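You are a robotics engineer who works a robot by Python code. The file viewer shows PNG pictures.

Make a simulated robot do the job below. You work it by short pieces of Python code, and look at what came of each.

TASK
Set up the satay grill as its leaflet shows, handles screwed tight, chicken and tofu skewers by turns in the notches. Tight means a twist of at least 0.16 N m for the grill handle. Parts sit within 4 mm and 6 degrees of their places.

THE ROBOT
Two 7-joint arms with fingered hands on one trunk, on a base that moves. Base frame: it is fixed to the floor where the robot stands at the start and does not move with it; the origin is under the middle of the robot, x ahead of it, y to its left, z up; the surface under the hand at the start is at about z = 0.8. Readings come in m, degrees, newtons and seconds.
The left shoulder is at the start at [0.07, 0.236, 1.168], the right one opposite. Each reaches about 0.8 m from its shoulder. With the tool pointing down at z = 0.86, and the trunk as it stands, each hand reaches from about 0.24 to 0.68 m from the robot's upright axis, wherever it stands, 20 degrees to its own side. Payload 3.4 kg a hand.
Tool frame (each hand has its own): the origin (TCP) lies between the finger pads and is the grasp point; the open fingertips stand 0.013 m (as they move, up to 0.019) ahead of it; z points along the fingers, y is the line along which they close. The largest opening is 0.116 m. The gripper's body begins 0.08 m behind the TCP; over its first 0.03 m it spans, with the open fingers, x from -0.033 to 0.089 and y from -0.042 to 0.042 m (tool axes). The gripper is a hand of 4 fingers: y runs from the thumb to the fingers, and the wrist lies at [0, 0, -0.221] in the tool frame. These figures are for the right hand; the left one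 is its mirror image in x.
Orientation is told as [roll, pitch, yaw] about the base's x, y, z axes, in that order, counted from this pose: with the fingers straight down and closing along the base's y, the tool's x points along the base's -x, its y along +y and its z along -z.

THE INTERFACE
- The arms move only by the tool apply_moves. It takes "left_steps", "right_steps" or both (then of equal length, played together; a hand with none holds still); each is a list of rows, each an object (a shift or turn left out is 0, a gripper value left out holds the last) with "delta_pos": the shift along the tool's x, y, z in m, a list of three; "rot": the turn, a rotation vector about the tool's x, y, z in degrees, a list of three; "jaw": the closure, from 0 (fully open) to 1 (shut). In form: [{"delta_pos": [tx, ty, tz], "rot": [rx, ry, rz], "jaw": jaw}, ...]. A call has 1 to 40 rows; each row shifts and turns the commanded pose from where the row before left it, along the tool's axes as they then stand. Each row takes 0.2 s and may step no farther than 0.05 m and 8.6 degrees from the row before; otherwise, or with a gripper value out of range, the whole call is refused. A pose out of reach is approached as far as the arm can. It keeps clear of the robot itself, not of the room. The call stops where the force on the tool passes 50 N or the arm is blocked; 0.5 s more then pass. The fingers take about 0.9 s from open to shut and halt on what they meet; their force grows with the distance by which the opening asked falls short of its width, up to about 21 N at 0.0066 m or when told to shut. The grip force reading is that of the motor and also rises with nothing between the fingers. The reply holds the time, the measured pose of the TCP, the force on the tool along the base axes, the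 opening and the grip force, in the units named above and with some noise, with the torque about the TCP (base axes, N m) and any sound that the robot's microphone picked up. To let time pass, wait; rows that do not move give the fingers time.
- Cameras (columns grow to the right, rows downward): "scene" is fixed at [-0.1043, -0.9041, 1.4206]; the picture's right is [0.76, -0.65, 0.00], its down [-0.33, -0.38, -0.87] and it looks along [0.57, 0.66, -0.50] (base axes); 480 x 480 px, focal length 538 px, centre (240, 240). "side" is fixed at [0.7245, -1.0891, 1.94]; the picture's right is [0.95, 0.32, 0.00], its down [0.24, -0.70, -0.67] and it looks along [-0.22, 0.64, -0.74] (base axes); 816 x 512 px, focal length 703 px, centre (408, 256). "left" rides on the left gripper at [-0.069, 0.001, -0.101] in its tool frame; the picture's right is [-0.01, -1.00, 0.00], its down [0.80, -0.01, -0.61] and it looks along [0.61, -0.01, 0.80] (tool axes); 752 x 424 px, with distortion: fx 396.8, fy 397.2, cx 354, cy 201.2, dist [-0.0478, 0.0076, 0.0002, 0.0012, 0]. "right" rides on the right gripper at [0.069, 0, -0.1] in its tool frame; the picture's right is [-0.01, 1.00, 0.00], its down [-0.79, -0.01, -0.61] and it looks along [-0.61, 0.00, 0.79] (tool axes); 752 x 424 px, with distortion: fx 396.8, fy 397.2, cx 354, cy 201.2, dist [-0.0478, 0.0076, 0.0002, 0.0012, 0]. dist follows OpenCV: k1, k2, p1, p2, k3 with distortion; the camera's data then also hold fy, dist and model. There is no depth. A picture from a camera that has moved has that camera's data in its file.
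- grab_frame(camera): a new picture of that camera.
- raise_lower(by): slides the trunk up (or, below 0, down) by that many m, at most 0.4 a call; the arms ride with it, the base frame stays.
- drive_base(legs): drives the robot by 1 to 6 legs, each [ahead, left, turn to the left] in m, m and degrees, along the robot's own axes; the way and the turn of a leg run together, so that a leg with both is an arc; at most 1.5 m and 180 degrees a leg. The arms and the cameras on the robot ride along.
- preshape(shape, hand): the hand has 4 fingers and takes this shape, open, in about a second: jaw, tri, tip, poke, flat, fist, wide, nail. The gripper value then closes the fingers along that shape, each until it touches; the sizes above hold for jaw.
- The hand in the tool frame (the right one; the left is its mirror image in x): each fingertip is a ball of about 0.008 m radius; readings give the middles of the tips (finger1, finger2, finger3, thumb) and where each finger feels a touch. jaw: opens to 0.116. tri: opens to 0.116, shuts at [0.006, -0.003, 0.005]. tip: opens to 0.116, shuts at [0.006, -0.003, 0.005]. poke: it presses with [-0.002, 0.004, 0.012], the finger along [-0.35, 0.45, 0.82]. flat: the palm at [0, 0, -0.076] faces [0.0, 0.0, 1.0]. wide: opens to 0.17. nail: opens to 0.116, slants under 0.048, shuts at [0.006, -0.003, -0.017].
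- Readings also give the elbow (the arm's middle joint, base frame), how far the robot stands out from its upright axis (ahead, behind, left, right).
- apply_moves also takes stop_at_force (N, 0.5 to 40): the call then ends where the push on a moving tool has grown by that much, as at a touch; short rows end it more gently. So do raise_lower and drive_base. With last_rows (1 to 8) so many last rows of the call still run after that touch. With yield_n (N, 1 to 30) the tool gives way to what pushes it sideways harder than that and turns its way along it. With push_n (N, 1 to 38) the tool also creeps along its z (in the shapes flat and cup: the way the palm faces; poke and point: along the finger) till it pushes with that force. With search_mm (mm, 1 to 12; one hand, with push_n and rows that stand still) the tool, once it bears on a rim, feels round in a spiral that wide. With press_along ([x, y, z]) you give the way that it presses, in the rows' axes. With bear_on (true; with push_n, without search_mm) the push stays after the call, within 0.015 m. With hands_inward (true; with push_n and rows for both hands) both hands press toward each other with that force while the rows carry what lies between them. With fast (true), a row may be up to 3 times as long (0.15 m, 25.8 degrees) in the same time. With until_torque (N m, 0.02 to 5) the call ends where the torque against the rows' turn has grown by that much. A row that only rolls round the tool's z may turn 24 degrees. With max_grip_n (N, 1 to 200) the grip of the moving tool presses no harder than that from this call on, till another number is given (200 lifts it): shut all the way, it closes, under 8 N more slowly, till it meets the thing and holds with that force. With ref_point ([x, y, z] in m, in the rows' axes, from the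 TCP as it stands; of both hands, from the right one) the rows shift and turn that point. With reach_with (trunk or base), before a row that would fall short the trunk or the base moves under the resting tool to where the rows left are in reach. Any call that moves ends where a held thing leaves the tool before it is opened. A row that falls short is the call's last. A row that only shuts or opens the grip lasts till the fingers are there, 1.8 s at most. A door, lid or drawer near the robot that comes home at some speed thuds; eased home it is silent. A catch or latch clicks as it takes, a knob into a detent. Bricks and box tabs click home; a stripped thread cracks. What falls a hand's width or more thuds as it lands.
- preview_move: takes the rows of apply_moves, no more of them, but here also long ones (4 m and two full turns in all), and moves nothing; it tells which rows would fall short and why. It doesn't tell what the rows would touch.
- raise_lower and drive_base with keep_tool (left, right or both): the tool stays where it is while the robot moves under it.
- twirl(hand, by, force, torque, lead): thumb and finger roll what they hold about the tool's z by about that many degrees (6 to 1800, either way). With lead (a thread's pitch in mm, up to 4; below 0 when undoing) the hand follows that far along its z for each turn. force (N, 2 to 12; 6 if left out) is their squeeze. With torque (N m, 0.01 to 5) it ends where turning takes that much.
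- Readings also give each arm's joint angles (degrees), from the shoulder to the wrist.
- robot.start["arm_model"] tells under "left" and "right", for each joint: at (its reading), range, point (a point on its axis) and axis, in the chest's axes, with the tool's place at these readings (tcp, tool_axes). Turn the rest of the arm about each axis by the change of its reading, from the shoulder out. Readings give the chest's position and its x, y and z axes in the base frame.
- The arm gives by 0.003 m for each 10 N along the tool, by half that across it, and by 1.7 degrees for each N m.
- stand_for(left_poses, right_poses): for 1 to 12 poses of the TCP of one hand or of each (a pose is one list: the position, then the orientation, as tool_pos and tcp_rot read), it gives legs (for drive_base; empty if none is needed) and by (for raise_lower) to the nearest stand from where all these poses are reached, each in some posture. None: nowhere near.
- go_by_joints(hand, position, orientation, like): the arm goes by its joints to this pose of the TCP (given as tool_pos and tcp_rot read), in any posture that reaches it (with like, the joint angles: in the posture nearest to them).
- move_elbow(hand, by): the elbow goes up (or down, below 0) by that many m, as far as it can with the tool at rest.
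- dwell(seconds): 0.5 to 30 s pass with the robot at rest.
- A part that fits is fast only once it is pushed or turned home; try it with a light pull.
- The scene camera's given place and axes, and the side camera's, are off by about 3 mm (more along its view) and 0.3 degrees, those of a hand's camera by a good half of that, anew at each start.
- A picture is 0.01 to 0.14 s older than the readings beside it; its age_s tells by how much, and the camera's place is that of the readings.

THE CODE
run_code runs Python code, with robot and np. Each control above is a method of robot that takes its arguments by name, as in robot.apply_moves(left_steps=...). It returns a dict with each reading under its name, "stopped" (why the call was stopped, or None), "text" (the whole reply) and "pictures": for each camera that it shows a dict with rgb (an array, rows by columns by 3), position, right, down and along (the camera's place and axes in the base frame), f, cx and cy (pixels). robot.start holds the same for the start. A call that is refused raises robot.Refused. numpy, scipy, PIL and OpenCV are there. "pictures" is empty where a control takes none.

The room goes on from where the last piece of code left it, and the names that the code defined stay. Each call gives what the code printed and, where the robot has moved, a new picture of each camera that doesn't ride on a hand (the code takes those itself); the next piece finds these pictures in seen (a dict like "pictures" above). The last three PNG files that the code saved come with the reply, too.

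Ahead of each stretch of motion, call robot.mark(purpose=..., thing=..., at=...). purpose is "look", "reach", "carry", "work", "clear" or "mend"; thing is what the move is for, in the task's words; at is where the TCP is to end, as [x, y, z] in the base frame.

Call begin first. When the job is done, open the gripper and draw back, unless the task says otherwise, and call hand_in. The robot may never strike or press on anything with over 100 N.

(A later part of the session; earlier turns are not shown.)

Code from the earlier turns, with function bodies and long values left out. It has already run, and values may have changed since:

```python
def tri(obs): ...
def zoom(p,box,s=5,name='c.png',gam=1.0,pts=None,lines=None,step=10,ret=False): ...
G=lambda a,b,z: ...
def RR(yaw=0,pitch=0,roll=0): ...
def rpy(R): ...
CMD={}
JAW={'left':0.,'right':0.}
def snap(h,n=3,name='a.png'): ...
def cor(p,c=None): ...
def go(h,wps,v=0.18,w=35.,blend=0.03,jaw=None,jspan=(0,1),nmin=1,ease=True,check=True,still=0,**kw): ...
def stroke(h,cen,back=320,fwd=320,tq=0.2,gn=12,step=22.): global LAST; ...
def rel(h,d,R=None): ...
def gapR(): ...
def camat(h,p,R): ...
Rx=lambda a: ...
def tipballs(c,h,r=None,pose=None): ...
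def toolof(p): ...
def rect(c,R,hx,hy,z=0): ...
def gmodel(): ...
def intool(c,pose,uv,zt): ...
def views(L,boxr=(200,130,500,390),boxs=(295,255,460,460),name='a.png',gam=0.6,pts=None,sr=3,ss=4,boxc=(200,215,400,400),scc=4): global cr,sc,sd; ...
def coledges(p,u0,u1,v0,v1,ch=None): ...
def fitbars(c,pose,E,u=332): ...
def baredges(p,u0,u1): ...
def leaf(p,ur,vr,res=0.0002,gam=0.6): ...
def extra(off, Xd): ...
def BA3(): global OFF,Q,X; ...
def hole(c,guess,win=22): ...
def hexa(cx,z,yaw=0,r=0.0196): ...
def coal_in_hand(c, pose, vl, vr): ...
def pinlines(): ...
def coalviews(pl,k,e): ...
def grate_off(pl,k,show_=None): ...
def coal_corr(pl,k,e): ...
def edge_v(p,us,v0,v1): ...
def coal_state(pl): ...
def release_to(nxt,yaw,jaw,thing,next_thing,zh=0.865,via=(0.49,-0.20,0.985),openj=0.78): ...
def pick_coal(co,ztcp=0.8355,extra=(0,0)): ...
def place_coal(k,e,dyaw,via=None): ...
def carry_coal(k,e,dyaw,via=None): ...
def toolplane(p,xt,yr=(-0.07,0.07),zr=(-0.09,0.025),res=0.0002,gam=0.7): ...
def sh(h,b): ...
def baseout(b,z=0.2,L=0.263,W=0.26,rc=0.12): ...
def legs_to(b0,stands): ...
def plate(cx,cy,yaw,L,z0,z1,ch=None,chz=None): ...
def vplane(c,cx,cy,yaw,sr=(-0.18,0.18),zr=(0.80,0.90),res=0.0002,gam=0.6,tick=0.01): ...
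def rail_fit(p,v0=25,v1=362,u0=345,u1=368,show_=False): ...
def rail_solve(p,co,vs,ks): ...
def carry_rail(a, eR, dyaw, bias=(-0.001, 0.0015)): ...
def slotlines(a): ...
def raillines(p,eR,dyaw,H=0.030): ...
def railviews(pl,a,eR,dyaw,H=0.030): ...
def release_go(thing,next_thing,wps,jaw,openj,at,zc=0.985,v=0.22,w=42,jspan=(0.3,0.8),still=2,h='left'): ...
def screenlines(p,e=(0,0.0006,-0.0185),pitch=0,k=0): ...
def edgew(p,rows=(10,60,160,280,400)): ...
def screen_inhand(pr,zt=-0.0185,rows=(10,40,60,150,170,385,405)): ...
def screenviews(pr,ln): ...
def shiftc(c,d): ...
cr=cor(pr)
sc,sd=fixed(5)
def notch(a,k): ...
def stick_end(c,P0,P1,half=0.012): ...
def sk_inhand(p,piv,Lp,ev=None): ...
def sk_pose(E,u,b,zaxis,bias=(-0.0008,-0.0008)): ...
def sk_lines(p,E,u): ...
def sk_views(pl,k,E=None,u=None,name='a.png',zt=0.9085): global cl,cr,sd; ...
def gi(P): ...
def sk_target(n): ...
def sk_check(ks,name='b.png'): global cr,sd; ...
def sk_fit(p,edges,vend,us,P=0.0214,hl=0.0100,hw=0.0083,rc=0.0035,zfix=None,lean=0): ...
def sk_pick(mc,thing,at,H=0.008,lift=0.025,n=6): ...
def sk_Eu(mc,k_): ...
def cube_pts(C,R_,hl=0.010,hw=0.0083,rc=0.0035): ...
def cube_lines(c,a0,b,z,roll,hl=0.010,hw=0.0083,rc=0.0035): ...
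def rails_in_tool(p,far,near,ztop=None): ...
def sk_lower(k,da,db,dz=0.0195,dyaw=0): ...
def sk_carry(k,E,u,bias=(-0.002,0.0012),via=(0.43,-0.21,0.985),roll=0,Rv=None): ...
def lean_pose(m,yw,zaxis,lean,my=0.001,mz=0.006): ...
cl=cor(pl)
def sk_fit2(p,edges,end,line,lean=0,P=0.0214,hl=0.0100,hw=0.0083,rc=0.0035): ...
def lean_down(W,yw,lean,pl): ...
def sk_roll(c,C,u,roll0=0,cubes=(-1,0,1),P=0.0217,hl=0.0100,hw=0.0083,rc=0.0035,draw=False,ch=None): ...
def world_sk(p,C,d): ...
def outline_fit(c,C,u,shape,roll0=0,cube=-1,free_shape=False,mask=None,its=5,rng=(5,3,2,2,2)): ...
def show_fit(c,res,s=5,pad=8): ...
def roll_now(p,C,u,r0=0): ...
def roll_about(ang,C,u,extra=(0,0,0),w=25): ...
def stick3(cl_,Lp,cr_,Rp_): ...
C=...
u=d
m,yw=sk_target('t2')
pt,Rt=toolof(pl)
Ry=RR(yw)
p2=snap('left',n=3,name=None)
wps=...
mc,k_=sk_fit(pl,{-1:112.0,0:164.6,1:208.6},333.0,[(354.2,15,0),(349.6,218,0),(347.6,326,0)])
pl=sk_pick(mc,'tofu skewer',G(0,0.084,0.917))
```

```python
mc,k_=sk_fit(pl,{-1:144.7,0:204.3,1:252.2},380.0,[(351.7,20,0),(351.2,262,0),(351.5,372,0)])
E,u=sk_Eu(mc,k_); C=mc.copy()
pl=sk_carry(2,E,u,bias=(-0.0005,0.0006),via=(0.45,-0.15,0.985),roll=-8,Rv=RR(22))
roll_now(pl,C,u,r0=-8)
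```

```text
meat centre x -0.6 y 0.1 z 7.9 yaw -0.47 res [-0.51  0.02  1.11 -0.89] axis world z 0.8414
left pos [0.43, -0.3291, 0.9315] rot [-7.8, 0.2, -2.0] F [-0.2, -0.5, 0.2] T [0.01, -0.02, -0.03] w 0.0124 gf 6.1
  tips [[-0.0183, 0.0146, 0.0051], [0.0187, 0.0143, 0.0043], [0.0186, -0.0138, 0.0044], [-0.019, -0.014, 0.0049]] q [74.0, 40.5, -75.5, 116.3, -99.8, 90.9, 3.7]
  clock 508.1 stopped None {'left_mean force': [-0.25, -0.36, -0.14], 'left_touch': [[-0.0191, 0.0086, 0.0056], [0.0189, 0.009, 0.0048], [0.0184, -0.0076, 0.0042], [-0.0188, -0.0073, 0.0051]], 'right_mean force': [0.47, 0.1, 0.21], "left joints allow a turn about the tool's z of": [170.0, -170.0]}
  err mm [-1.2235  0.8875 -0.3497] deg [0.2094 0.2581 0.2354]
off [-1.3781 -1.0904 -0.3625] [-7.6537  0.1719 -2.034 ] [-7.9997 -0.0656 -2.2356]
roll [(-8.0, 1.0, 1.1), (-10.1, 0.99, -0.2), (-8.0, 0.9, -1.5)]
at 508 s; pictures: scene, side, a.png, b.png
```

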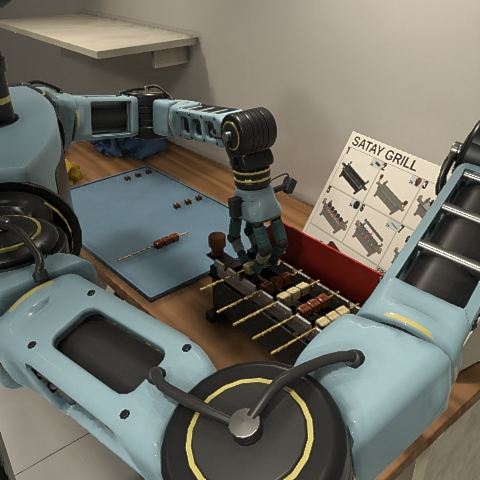

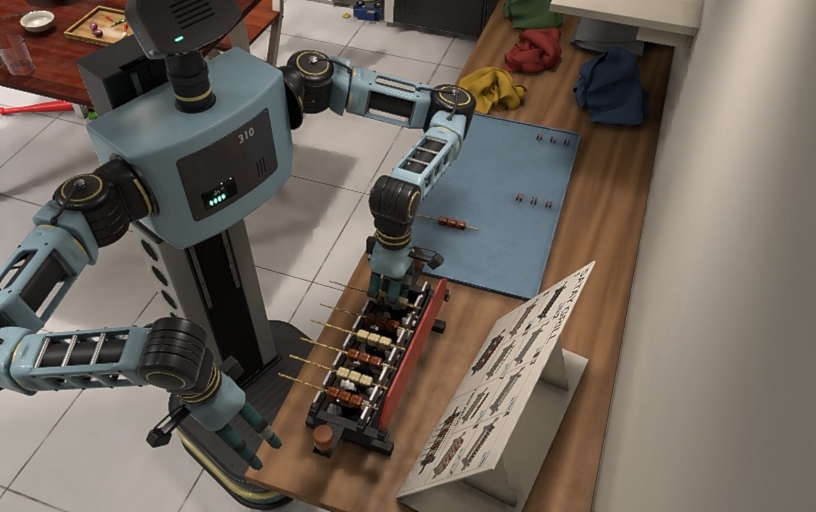

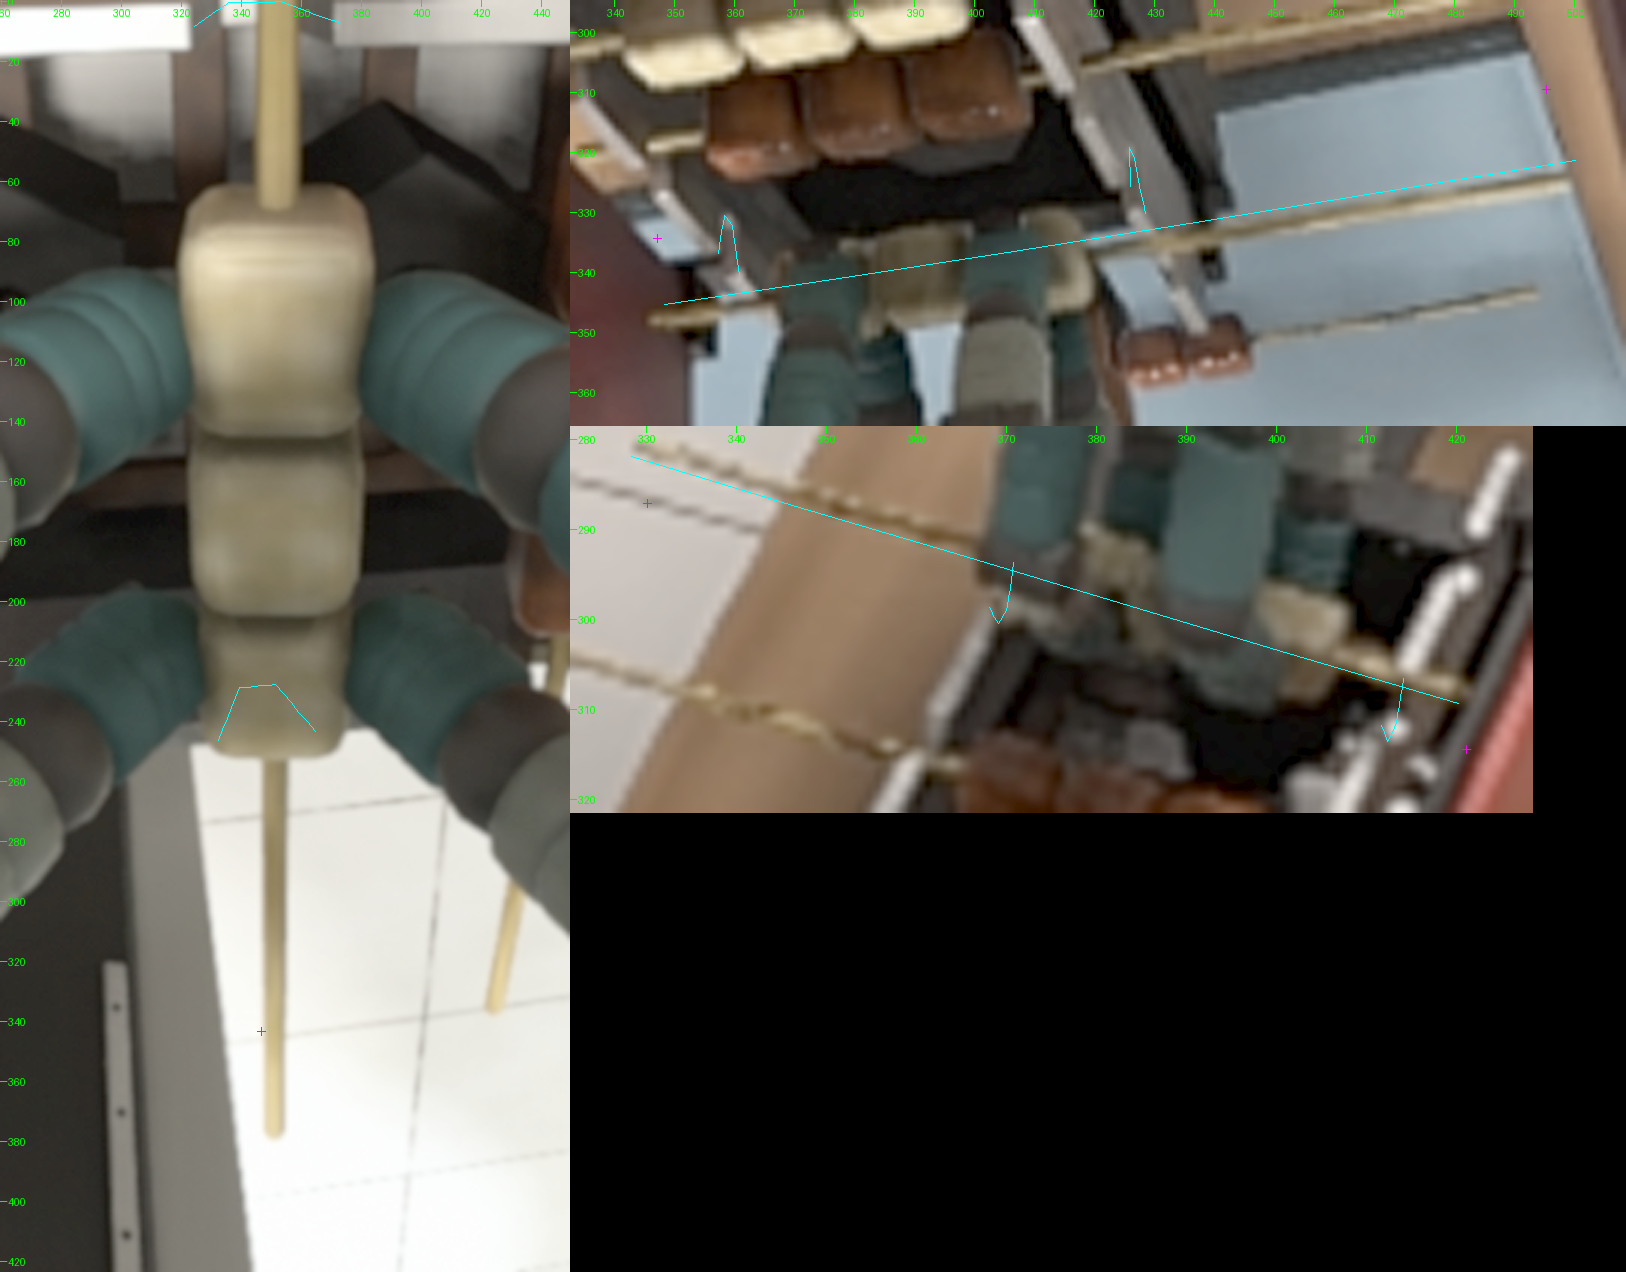

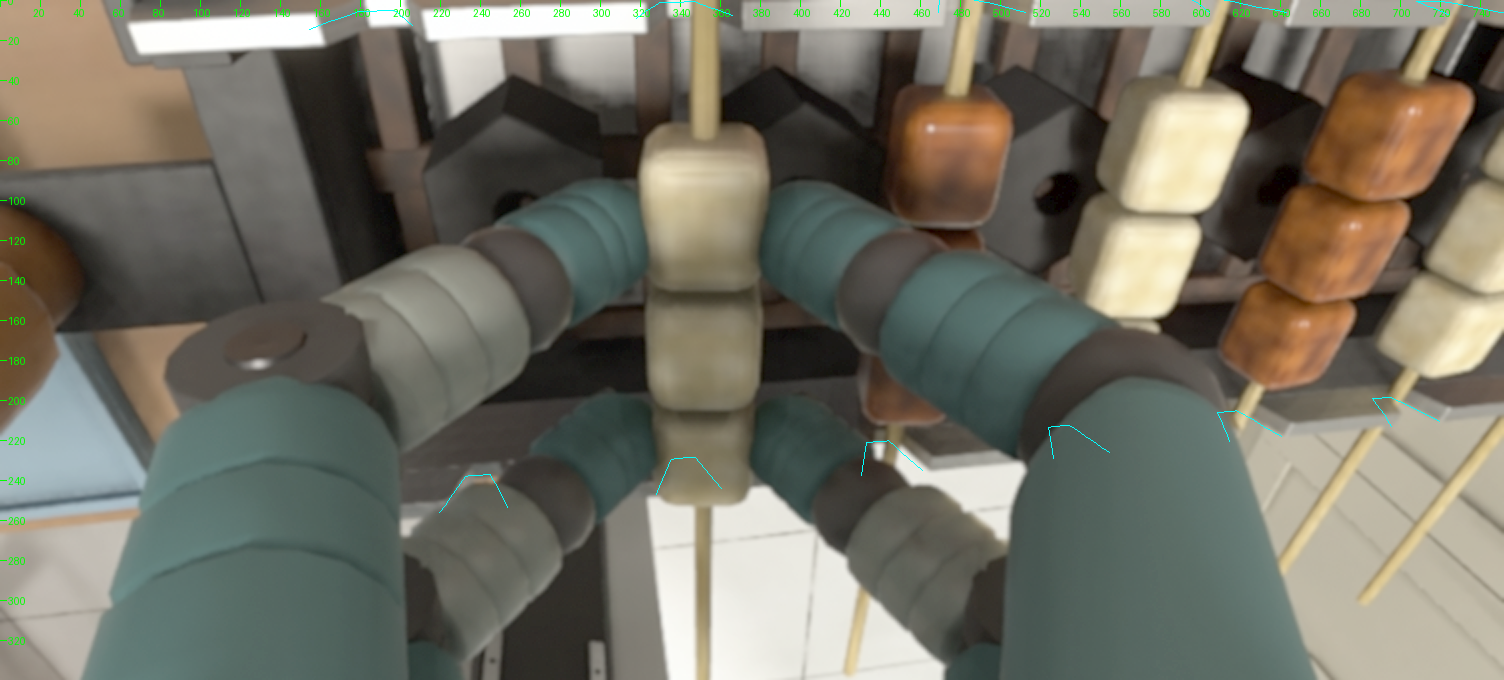

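```python
for a,b in [((345.8,348.0),(421.0,307.5)),((499.3,325.2),(329.3,280.8))]:
    P=tri([(cr,a),(sd,b)]); print(P[1], gi(P[0]))
print(stick3(shiftc(cl,(0.001,-0.001,0.003)),[(352,15),(351,370)],cr,[(345.8,348.0),(499.3,325.2)]))
```

```text
[array([1. , 0.8]), array([0.4, 0.8])] [ 59.9  84.  927.3]
[array([-0., -0.]), array([-0., -0.])] [-125.2   83.4  928.2]
[array([ 60.8,  82.7, 926.7]), array([-125.2,   82.5,  928.6])]
at 508 s; pictures: none, as the robot has not moved
```

```python
pl=sk_lower(2,-0.0004,0.0005,0.021,dyaw=0)
roll_now(pl,C,u,r0=-8)
```

```text
left pos [0.4315, -0.3282, 0.9145] rot [-7.8, 0.0, -1.9] F [-0.4, 0.5, -0.9] T [-0.01, 0.0, 0.01] w 0.0122 gf 6.3
  tips [[-0.0183, 0.0146, 0.0051], [0.0189, 0.0137, 0.0043], [0.0186, -0.0138, 0.0044], [-0.019, -0.014, 0.0049]] q [72.3, 40.8, -76.9, 116.2, -102.0, 89.1, 3.3]
  clock 510.4 stopped stopped in row 8 (left hand): the force on the tool changed by as much as was asked; the commanded pose now lies on the row's line, as far along as the tool got {'left_touch': [[-0.019, 0.0091, 0.0055], [0.0179, 0.0083, 0.004], [0.0192, -0.0088, 0.0036], [-0.0184, -0.0073, 0.0055]], "left joints allow a turn about the tool's z of": [170.0, -170.0], 'stopped in row 8 (left hand)': "the force on the tool changed by as much as was asked; the commanded pose now lies on the row's line, as far along as the tool got"}
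  text: ["left joints allow a turn about the tool's z of: [170.0, -170.0]", "stopped in row 8 (left hand): the force on the tool changed by as much as was asked; the commanded pose now lies on the row's line, as far along as the tool got"]
[ 0.4302 -0.3293  0.9133] [-7.8123  0.1179 -2.0582]
roll [(-7.2, 1.0, 1.2), (-8.0, 1.0, 0.1), (-8.0, 0.94, -1.3)]
at 510 s; pictures: scene, side, a.png
```

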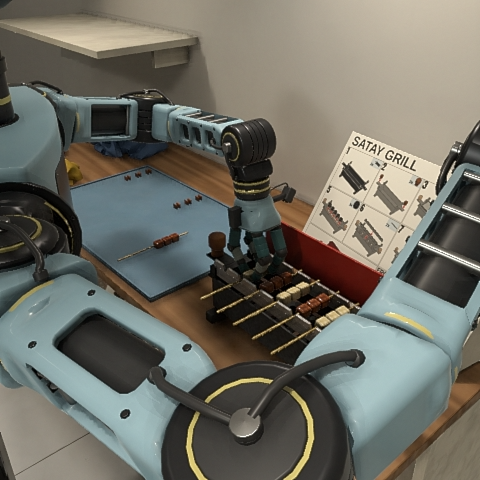

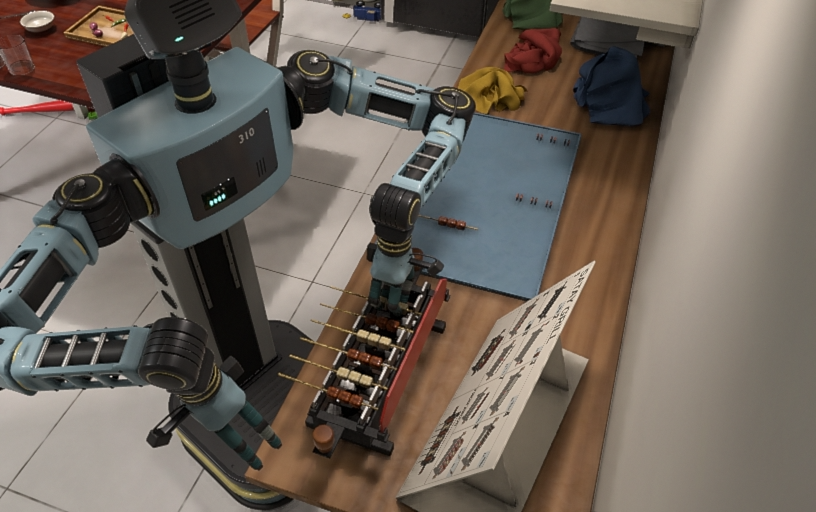

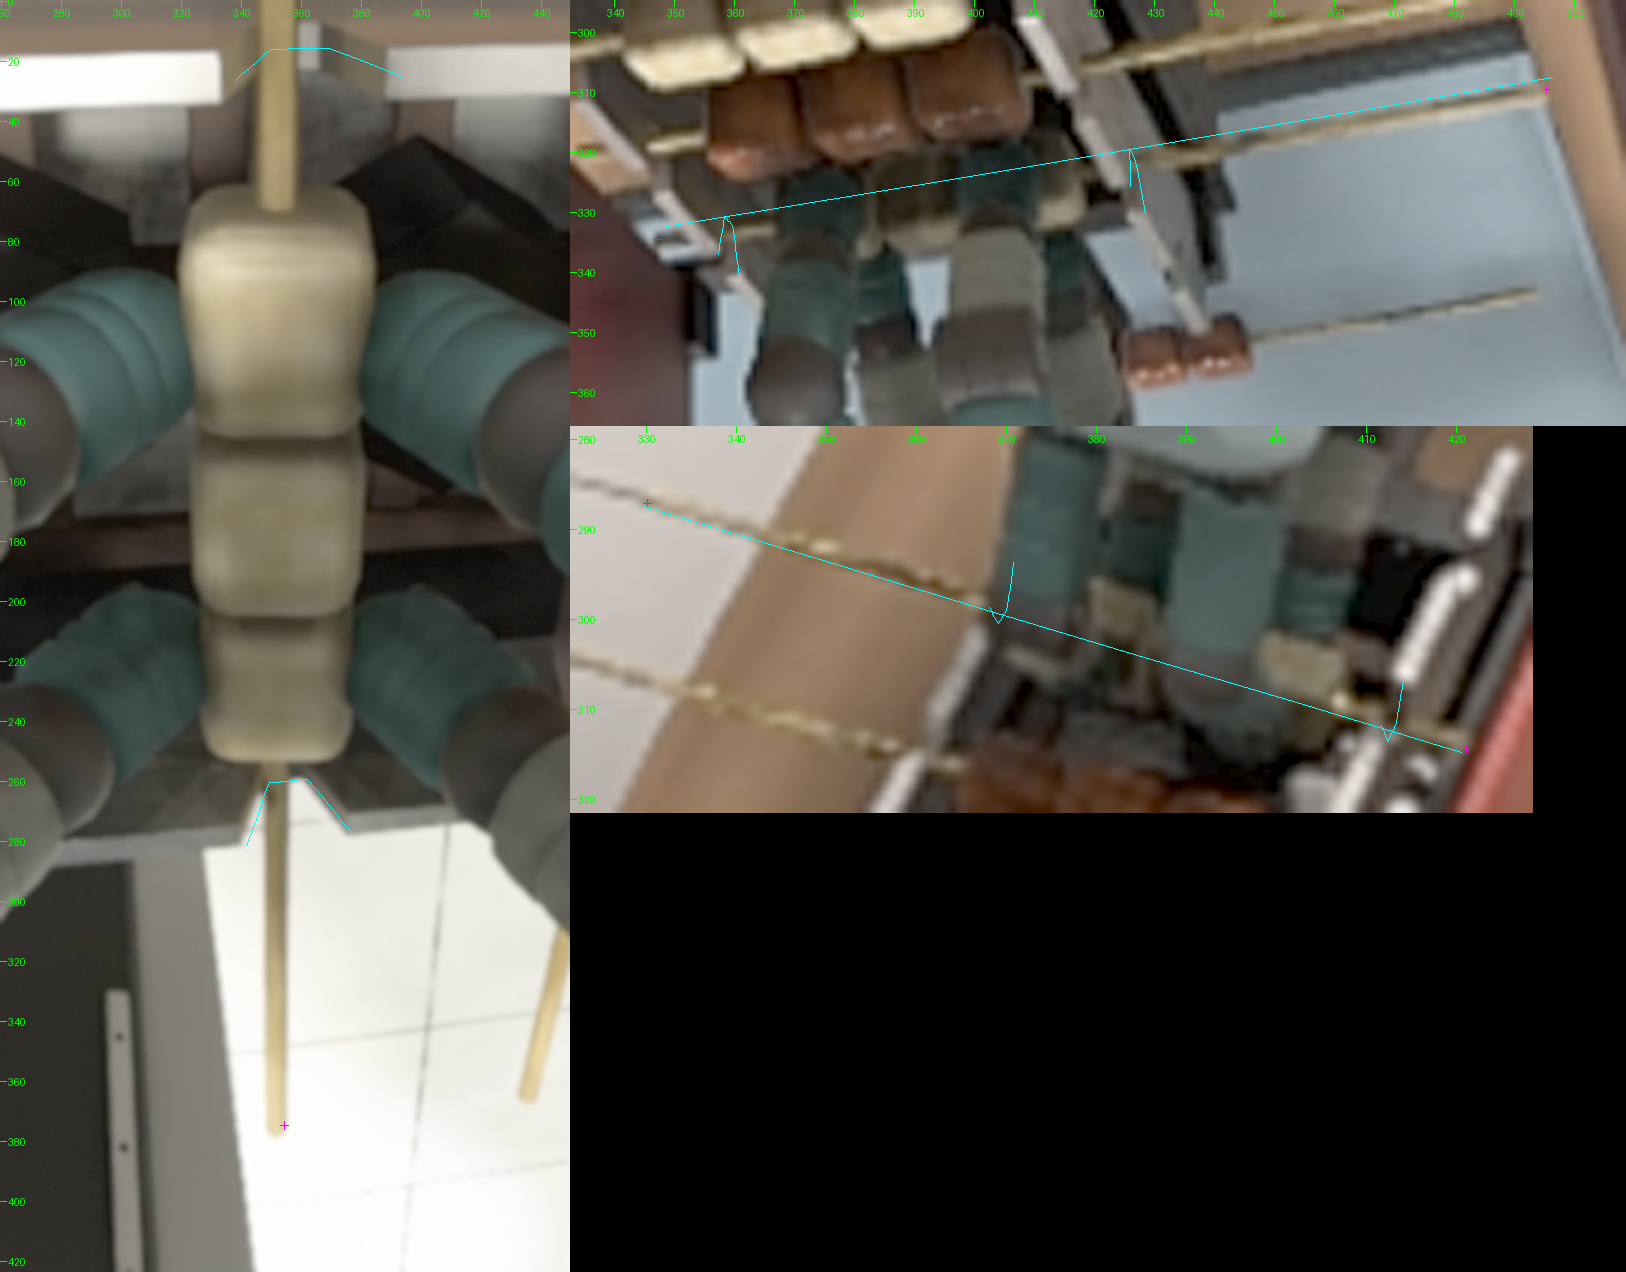

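```python
pt,Rt=toolof(pl); CMD['left']=(pt,CMD['left'][1])
m=np.array([0.4535,0.0028]); Ry=RR(0.4)
robot.mark(purpose='clear',thing='tofu skewer',at=[float(pt[0]),float(pt[1])+0.007,0.968])
r=robot.apply_moves(left_steps=[{'jaw':0.82}]); JAW['left']=0.82
p2=snap('left',n=3,name=None); roll_now(p2,C,u,r0=-8); zoom(cor(p2),(260,0,560,424),3,name='b.png',gam=0.7,step=20)
robot.mark(purpose='reach',thing='chicken skewer',at=[float(m[0]),float(m[1]),0.823])
wps=[((pt[0],pt[1]+0.007,0.972),None),((0.44,-0.17,0.978),Ry),((m[0],m[1]-0.02,0.92),Ry),((m[0]+0.001,m[1],0.853),Ry)]
r=go('left',wps,v=0.2,w=42,blend=0.035,jaw=0.79,jspan=(0.3,0.8),still=2)
pl=snap('left',n=5,name=None); print(toolof(pl)[0],rpy(toolof(pl)[1]))
zoom(cor(pl),(260,0,450,424),4,name='a.png',gam=0.8,step=10)
```

```text
roll [(-8.4, 1.0, 3.2), (-8.0, 1.0, 1.3), (-8.3, 1.0, -0.2)]
left pos [0.455, 0.004, 0.8534] rot [-0.1, -0.1, 0.2] F [-0.1, -0.2, -0.1] T [0.0, -0.01, 0.0] w 0.0236 gf 0.0
  tips [[-0.0194, 0.0195, 0.0046], [0.0185, 0.0203, 0.0053], [0.0197, -0.0199, 0.0051], [-0.0186, -0.0194, 0.0053]] q [59.0, 102.4, -80.3, 128.4, -98.0, 69.7, -39.7]
  clock 515.5 stopped None {'left_mean force': [0.44, 0.08, -0.08], 'right_mean force': [-0.06, 0.08, 0.4], "left joints allow a turn about the tool's z of": [130.0, -210.0]}
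  err mm [0.5 1.2 0.4] deg [-0.0995 -0.1005 -0.2001]
[0.4548 0.0029 0.8525] [-0.1898  0.0768  0.0687]
at 515 s; pictures: scene, side, b.png, a.png
```

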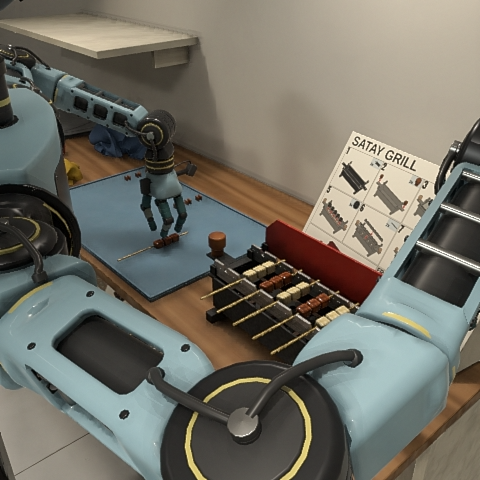

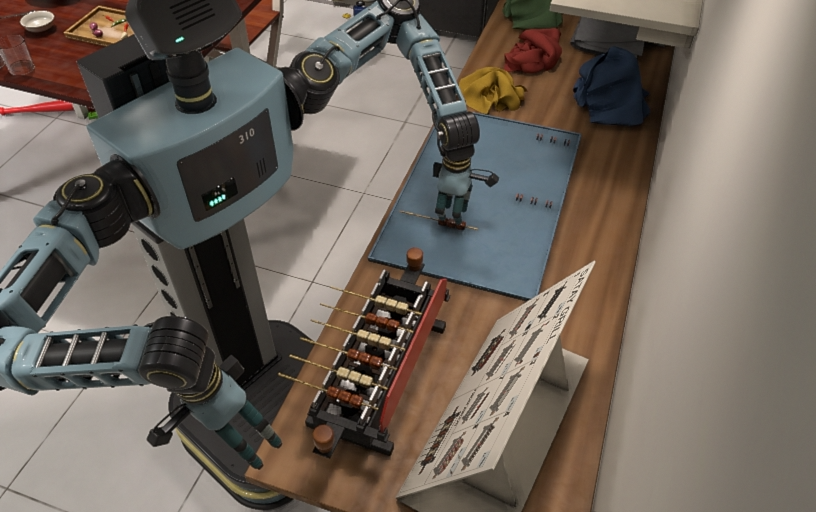

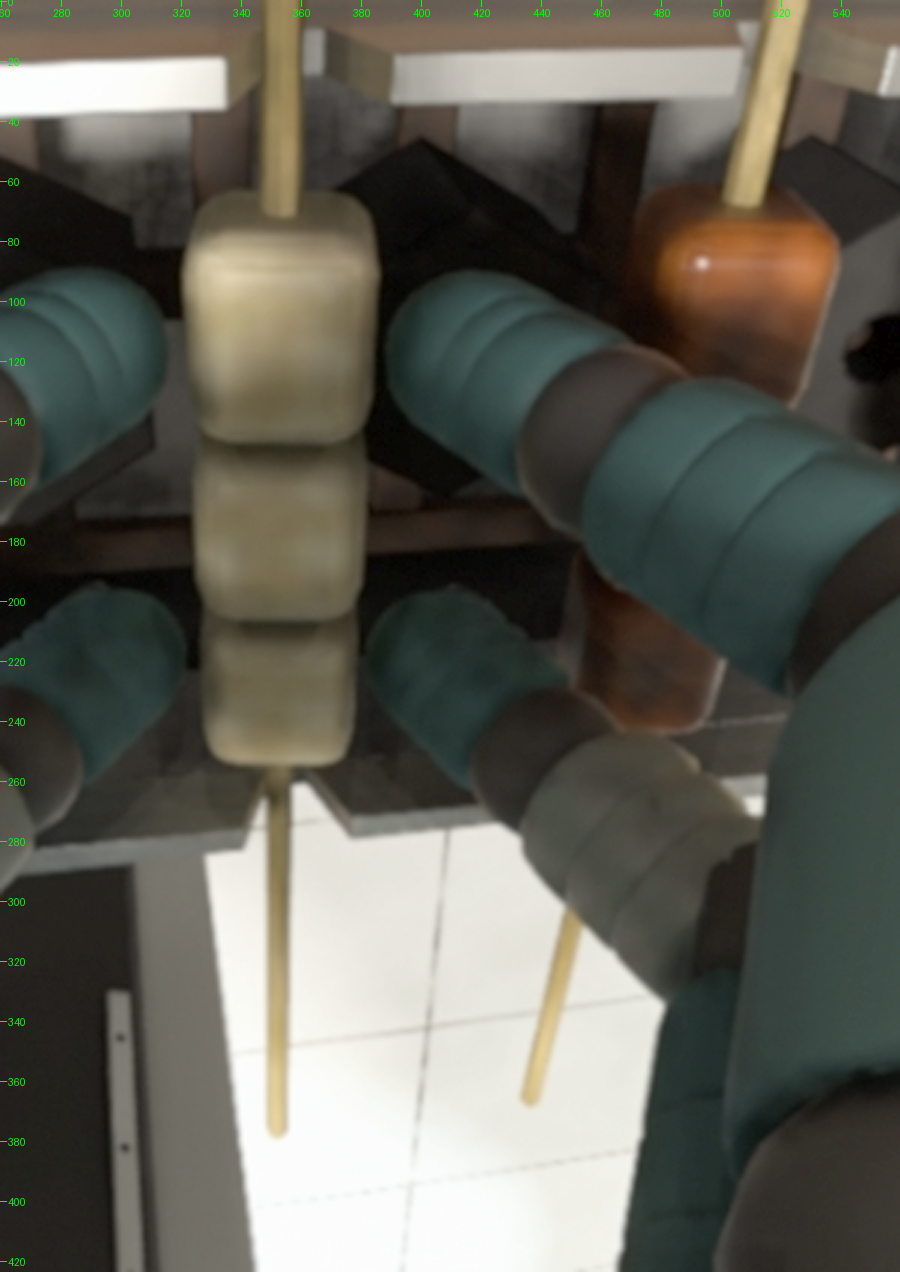

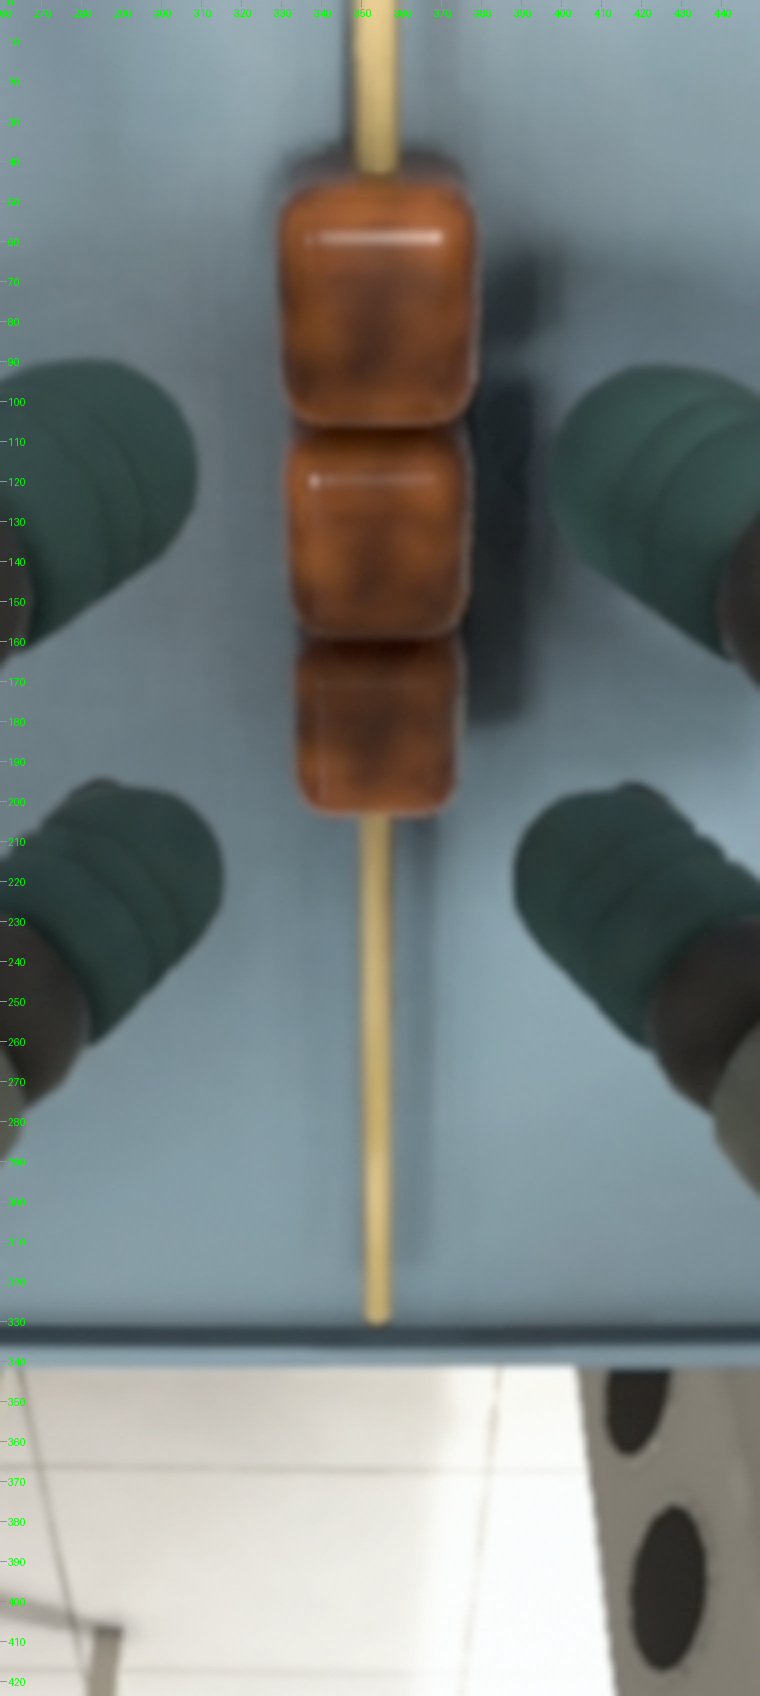

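```python
mc,k_=sk_fit(pl,{-1:106.2,0:159.2,1:203.6},331.0,[(353.3,15,0),(353.6,215,0),(354.0,325,0)])
assert abs(mc[0])<0.007 and abs(mc[1])<0.003 and 0.035<mc[2]<0.043
pl=sk_pick(mc,'chicken skewer',G(0,0.126,0.917))
```

```text
meat centre x 0.8 y -0.6 z 37.6 yaw -0.80 res [-0.3  -0.04  0.66 -0.42] axis world z 0.8149
left pos [0.455, 0.003, 0.824] rot [-0.1, -0.1, 0.1] F [0.3, 0.5, 0.1] T [0.0, 0.03, 0.0] w 0.0236 gf 0.0
  tips [[-0.0194, 0.0195, 0.0046], [0.0185, 0.0203, 0.0053], [0.0197, -0.0199, 0.0051], [-0.0186, -0.0194, 0.0053]] q [56.1, 99.7, -82.9, 126.2, -101.8, 65.3, -38.3]
  clock 516.9 stopped None {"left joints allow a turn about the tool's z of": [130.0, -210.0]}
  err mm [1.3113 0.8178 0.5653] deg [-0.0996 -0.1004 -0.3001]
left pos [0.4552, 0.0031, 0.8237] rot [-0.1, -0.1, 0.2] F [0.4, -0.3, 0.5] T [0.05, 0.02, 0.01] w 0.0141 gf 5.7
  tips [[-0.0185, 0.0137, 0.0044], [0.0193, 0.0144, 0.0034], [0.0197, -0.0149, 0.0036], [-0.0193, -0.0153, 0.0038]] q [56.1, 99.7, -82.9, 126.1, -101.8, 65.3, -38.4]
  clock 518.0 stopped None {'left_mean force': [0.36, -0.05, 0.1], 'left_touch': [[-0.019, 0.0078, 0.0049], [0.0188, 0.0087, 0.0038], [0.0187, -0.0087, 0.004], [-0.0193, -0.009, 0.004]], 'right_mean force': [0.0, -0.06, 0.11], "left joints allow a turn about the tool's z of": [130.0, -210.0]}
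  err mm [1.5113 0.9178 0.2653] deg [-0.0995 -0.1005 -0.2001]
left pos [0.4554, 0.0031, 0.848] rot [0.0, -0.1, 0.2] F [0.0, -0.4, 0.5] T [-0.02, 0.01, -0.01] w 0.0142 gf 5.9
  tips [[-0.0185, 0.0137, 0.0044], [0.0193, 0.0144, 0.0034], [0.0197, -0.0149, 0.0036], [-0.0193, -0.0153, 0.0038]] q [57.7, 102.0, -80.0, 128.3, -98.7, 68.8, -39.2]
  clock 519.6 stopped None {'left_touch': [[-0.0189, 0.008, 0.005], [0.0196, 0.0082, 0.0035], [0.0193, -0.0094, 0.004], [-0.0184, -0.009, 0.0037]], "left joints allow a turn about the tool's z of": [130.0, -210.0]}
  err mm [ 1.7113  0.9178 -0.4347] deg [ 0.0005 -0.1    -0.2   ]
[0.4544 0.003  0.8486]
at 520 s; pictures: scene, side, a.png
```

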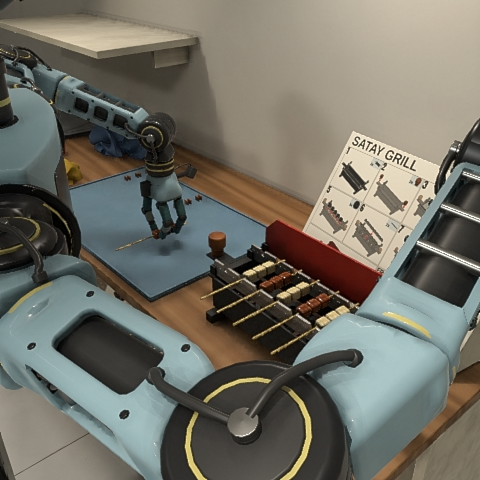

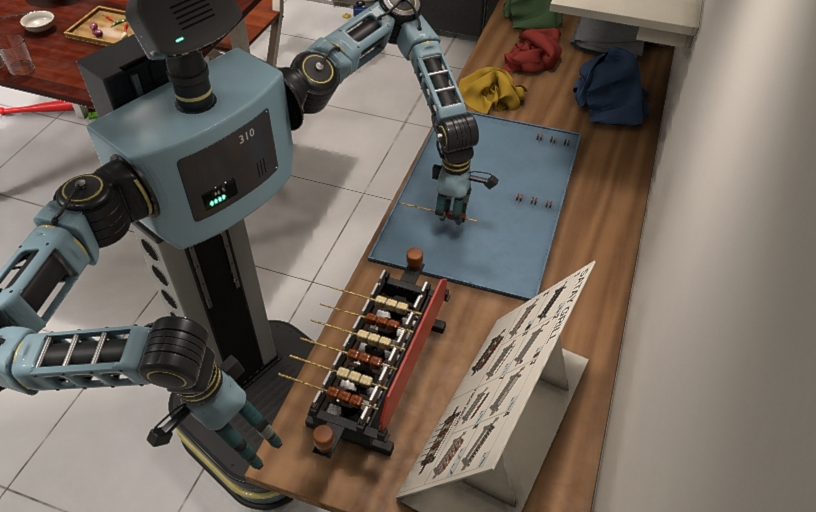

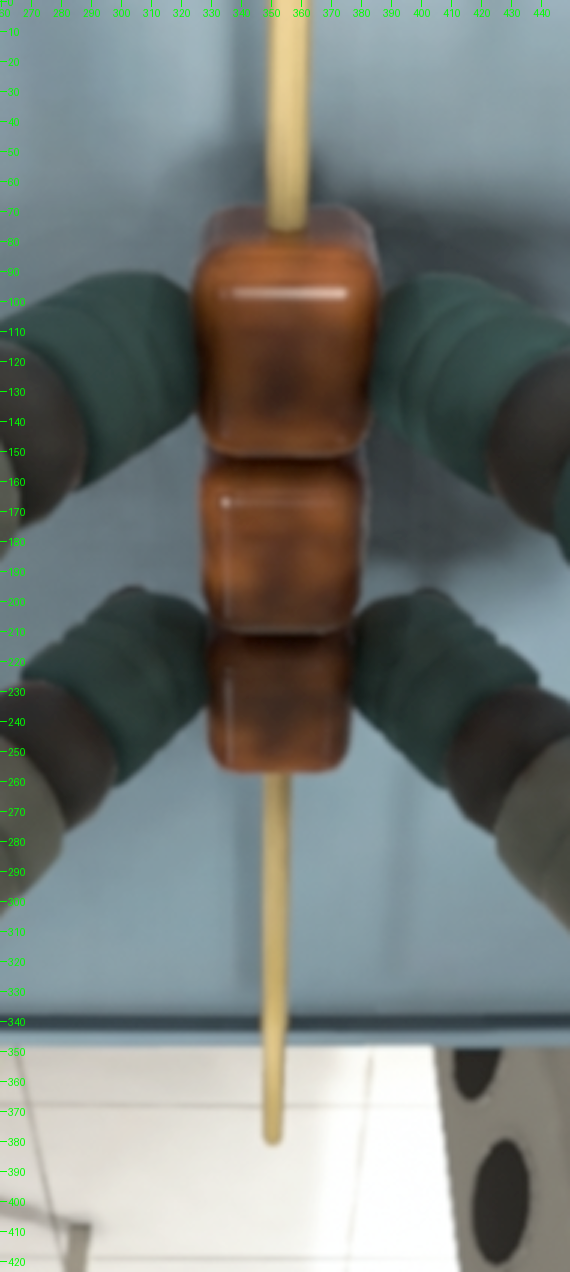

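```python
mc,k_=sk_fit(pl,{-1:151.7,0:210.3,1:257.3},381.5,[(355.6,20,0),(351.8,265,0),(350.3,375,0)])
E,u=sk_Eu(mc,k_); C=mc.copy()
pl=sk_carry(3,E,u,bias=(-0.0005,0.0004),via=(0.44,-0.16,0.985),roll=-5)
roll_now(pl,C,u,r0=-5)
```

```text
meat centre x 1.9 y -0.5 z 8.2 yaw 0.07 res [-0.16 -0.18  0.66 -0.43] axis world z 0.8405
left pos [0.4352, -0.288, 0.934] rot [-4.9, -0.1, -1.7] F [-0.3, 0.8, -0.1] T [0.0, 0.02, 0.03] w 0.0142 gf 5.8
  tips [[-0.0185, 0.0137, 0.0044], [0.0193, 0.0144, 0.0034], [0.0197, -0.0149, 0.0036], [-0.0193, -0.0153, 0.0038]] q [73.5, 47.1, -74.2, 120.6, -98.2, 93.6, 1.8]
  clock 523.0 stopped None {'left_mean force': [0.39, -0.14, -0.47], 'left_touch': [[-0.0186, 0.0085, 0.0045], [0.0194, 0.0075, 0.0039], [0.0186, -0.0089, 0.0034], [-0.019, -0.0093, 0.0037]], 'right_mean force': [0.21, 0.24, -0.06], "left joints allow a turn about the tool's z of": [170.0, -170.0]}
  err mm [0.1341 0.0911 1.8785] deg [ 0.0968 -0.109  -0.0009]
off [-0.9792  0.1717  0.1503] [-5.0126  0.0275 -1.8245] [-5.      0.0061 -1.699 ]
roll [(-4.2, 1.0, -0.1), (-4.3, 1.0, -0.6), (-5.0, 0.99, -2.1)]
at 523 s; pictures: scene, side, a.png, b.png
```

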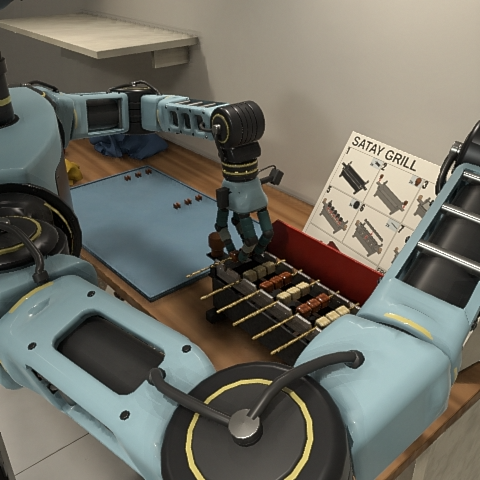

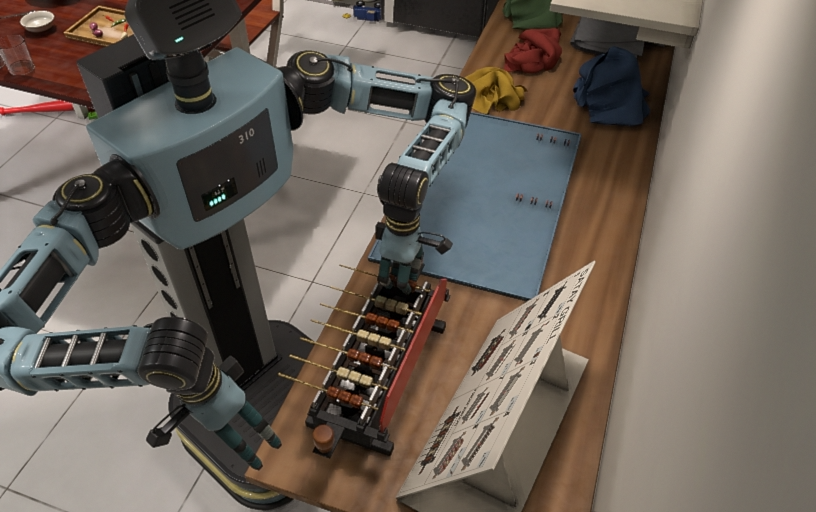

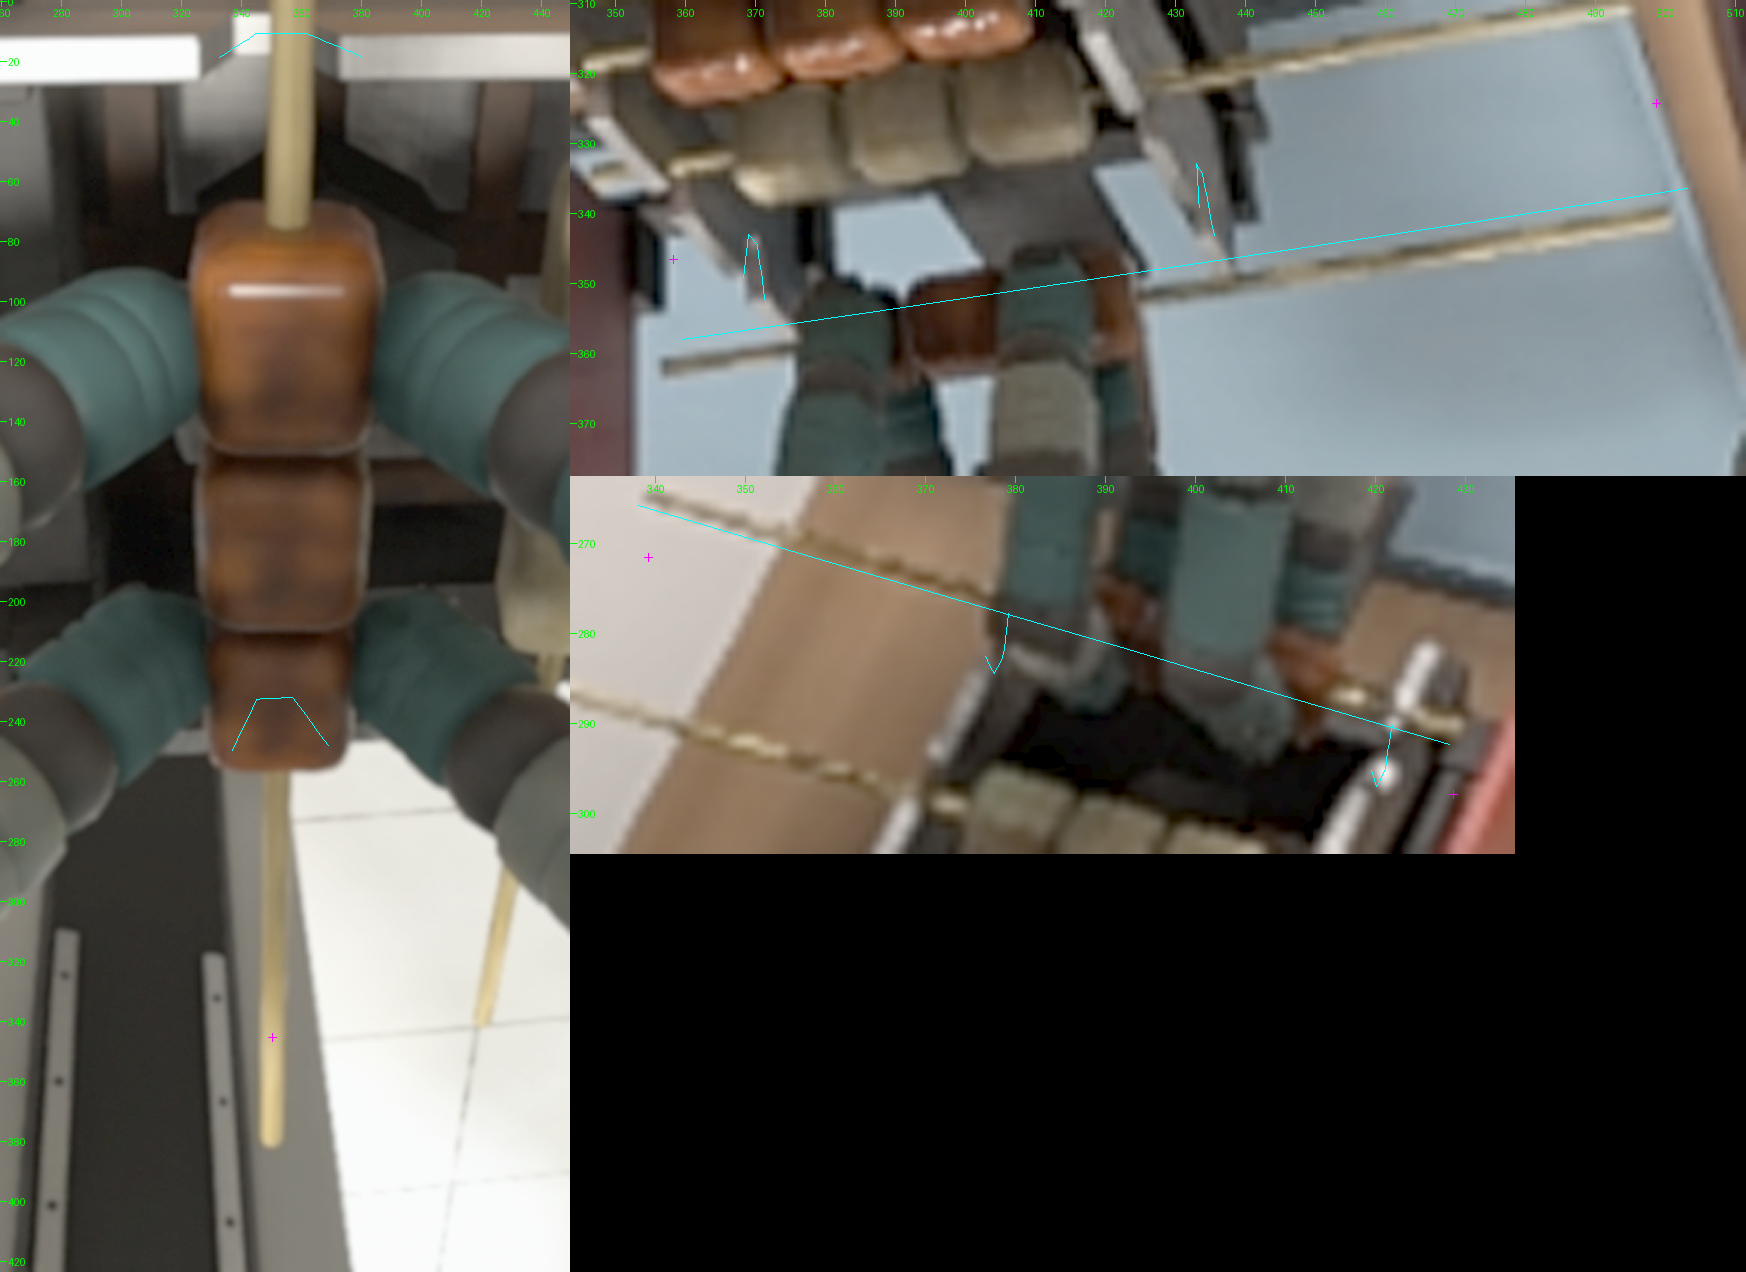

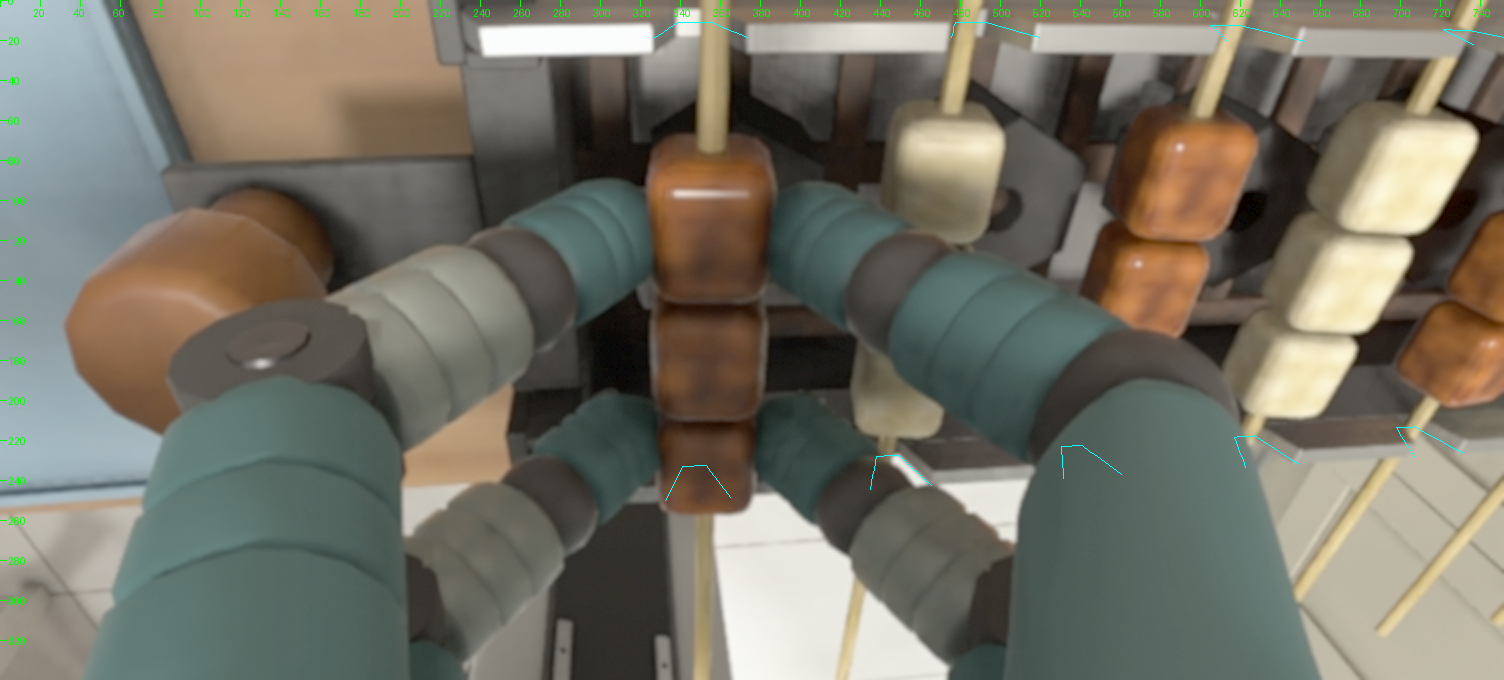

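```python
for a,b in [((356.6,362.0),(429.6,289.8)),((500.8,341.0),(338.8,264.7))]:
    P=tri([(cr,a),(sd,b)]); print(P[1], gi(P[0]))
print(stick3(shiftc(cl,(0.001,-0.001,0.003)),[(356.8,15),(350,375)],cr,[(356.6,362.0),(500.8,341.0)]))
```

```text
[array([1.1, 0.8]), array([0.5, 0.8])] [ 61.4 127.1 929.8]
[array([0.6, 0.3]), array([0.3, 0.3])] [-123.4  124.5  930.5]
[array([ 62.2, 125.3, 929.2]), array([-122.8,  126.2,  929.4])]
at 523 s; pictures: none, as the robot has not moved
```

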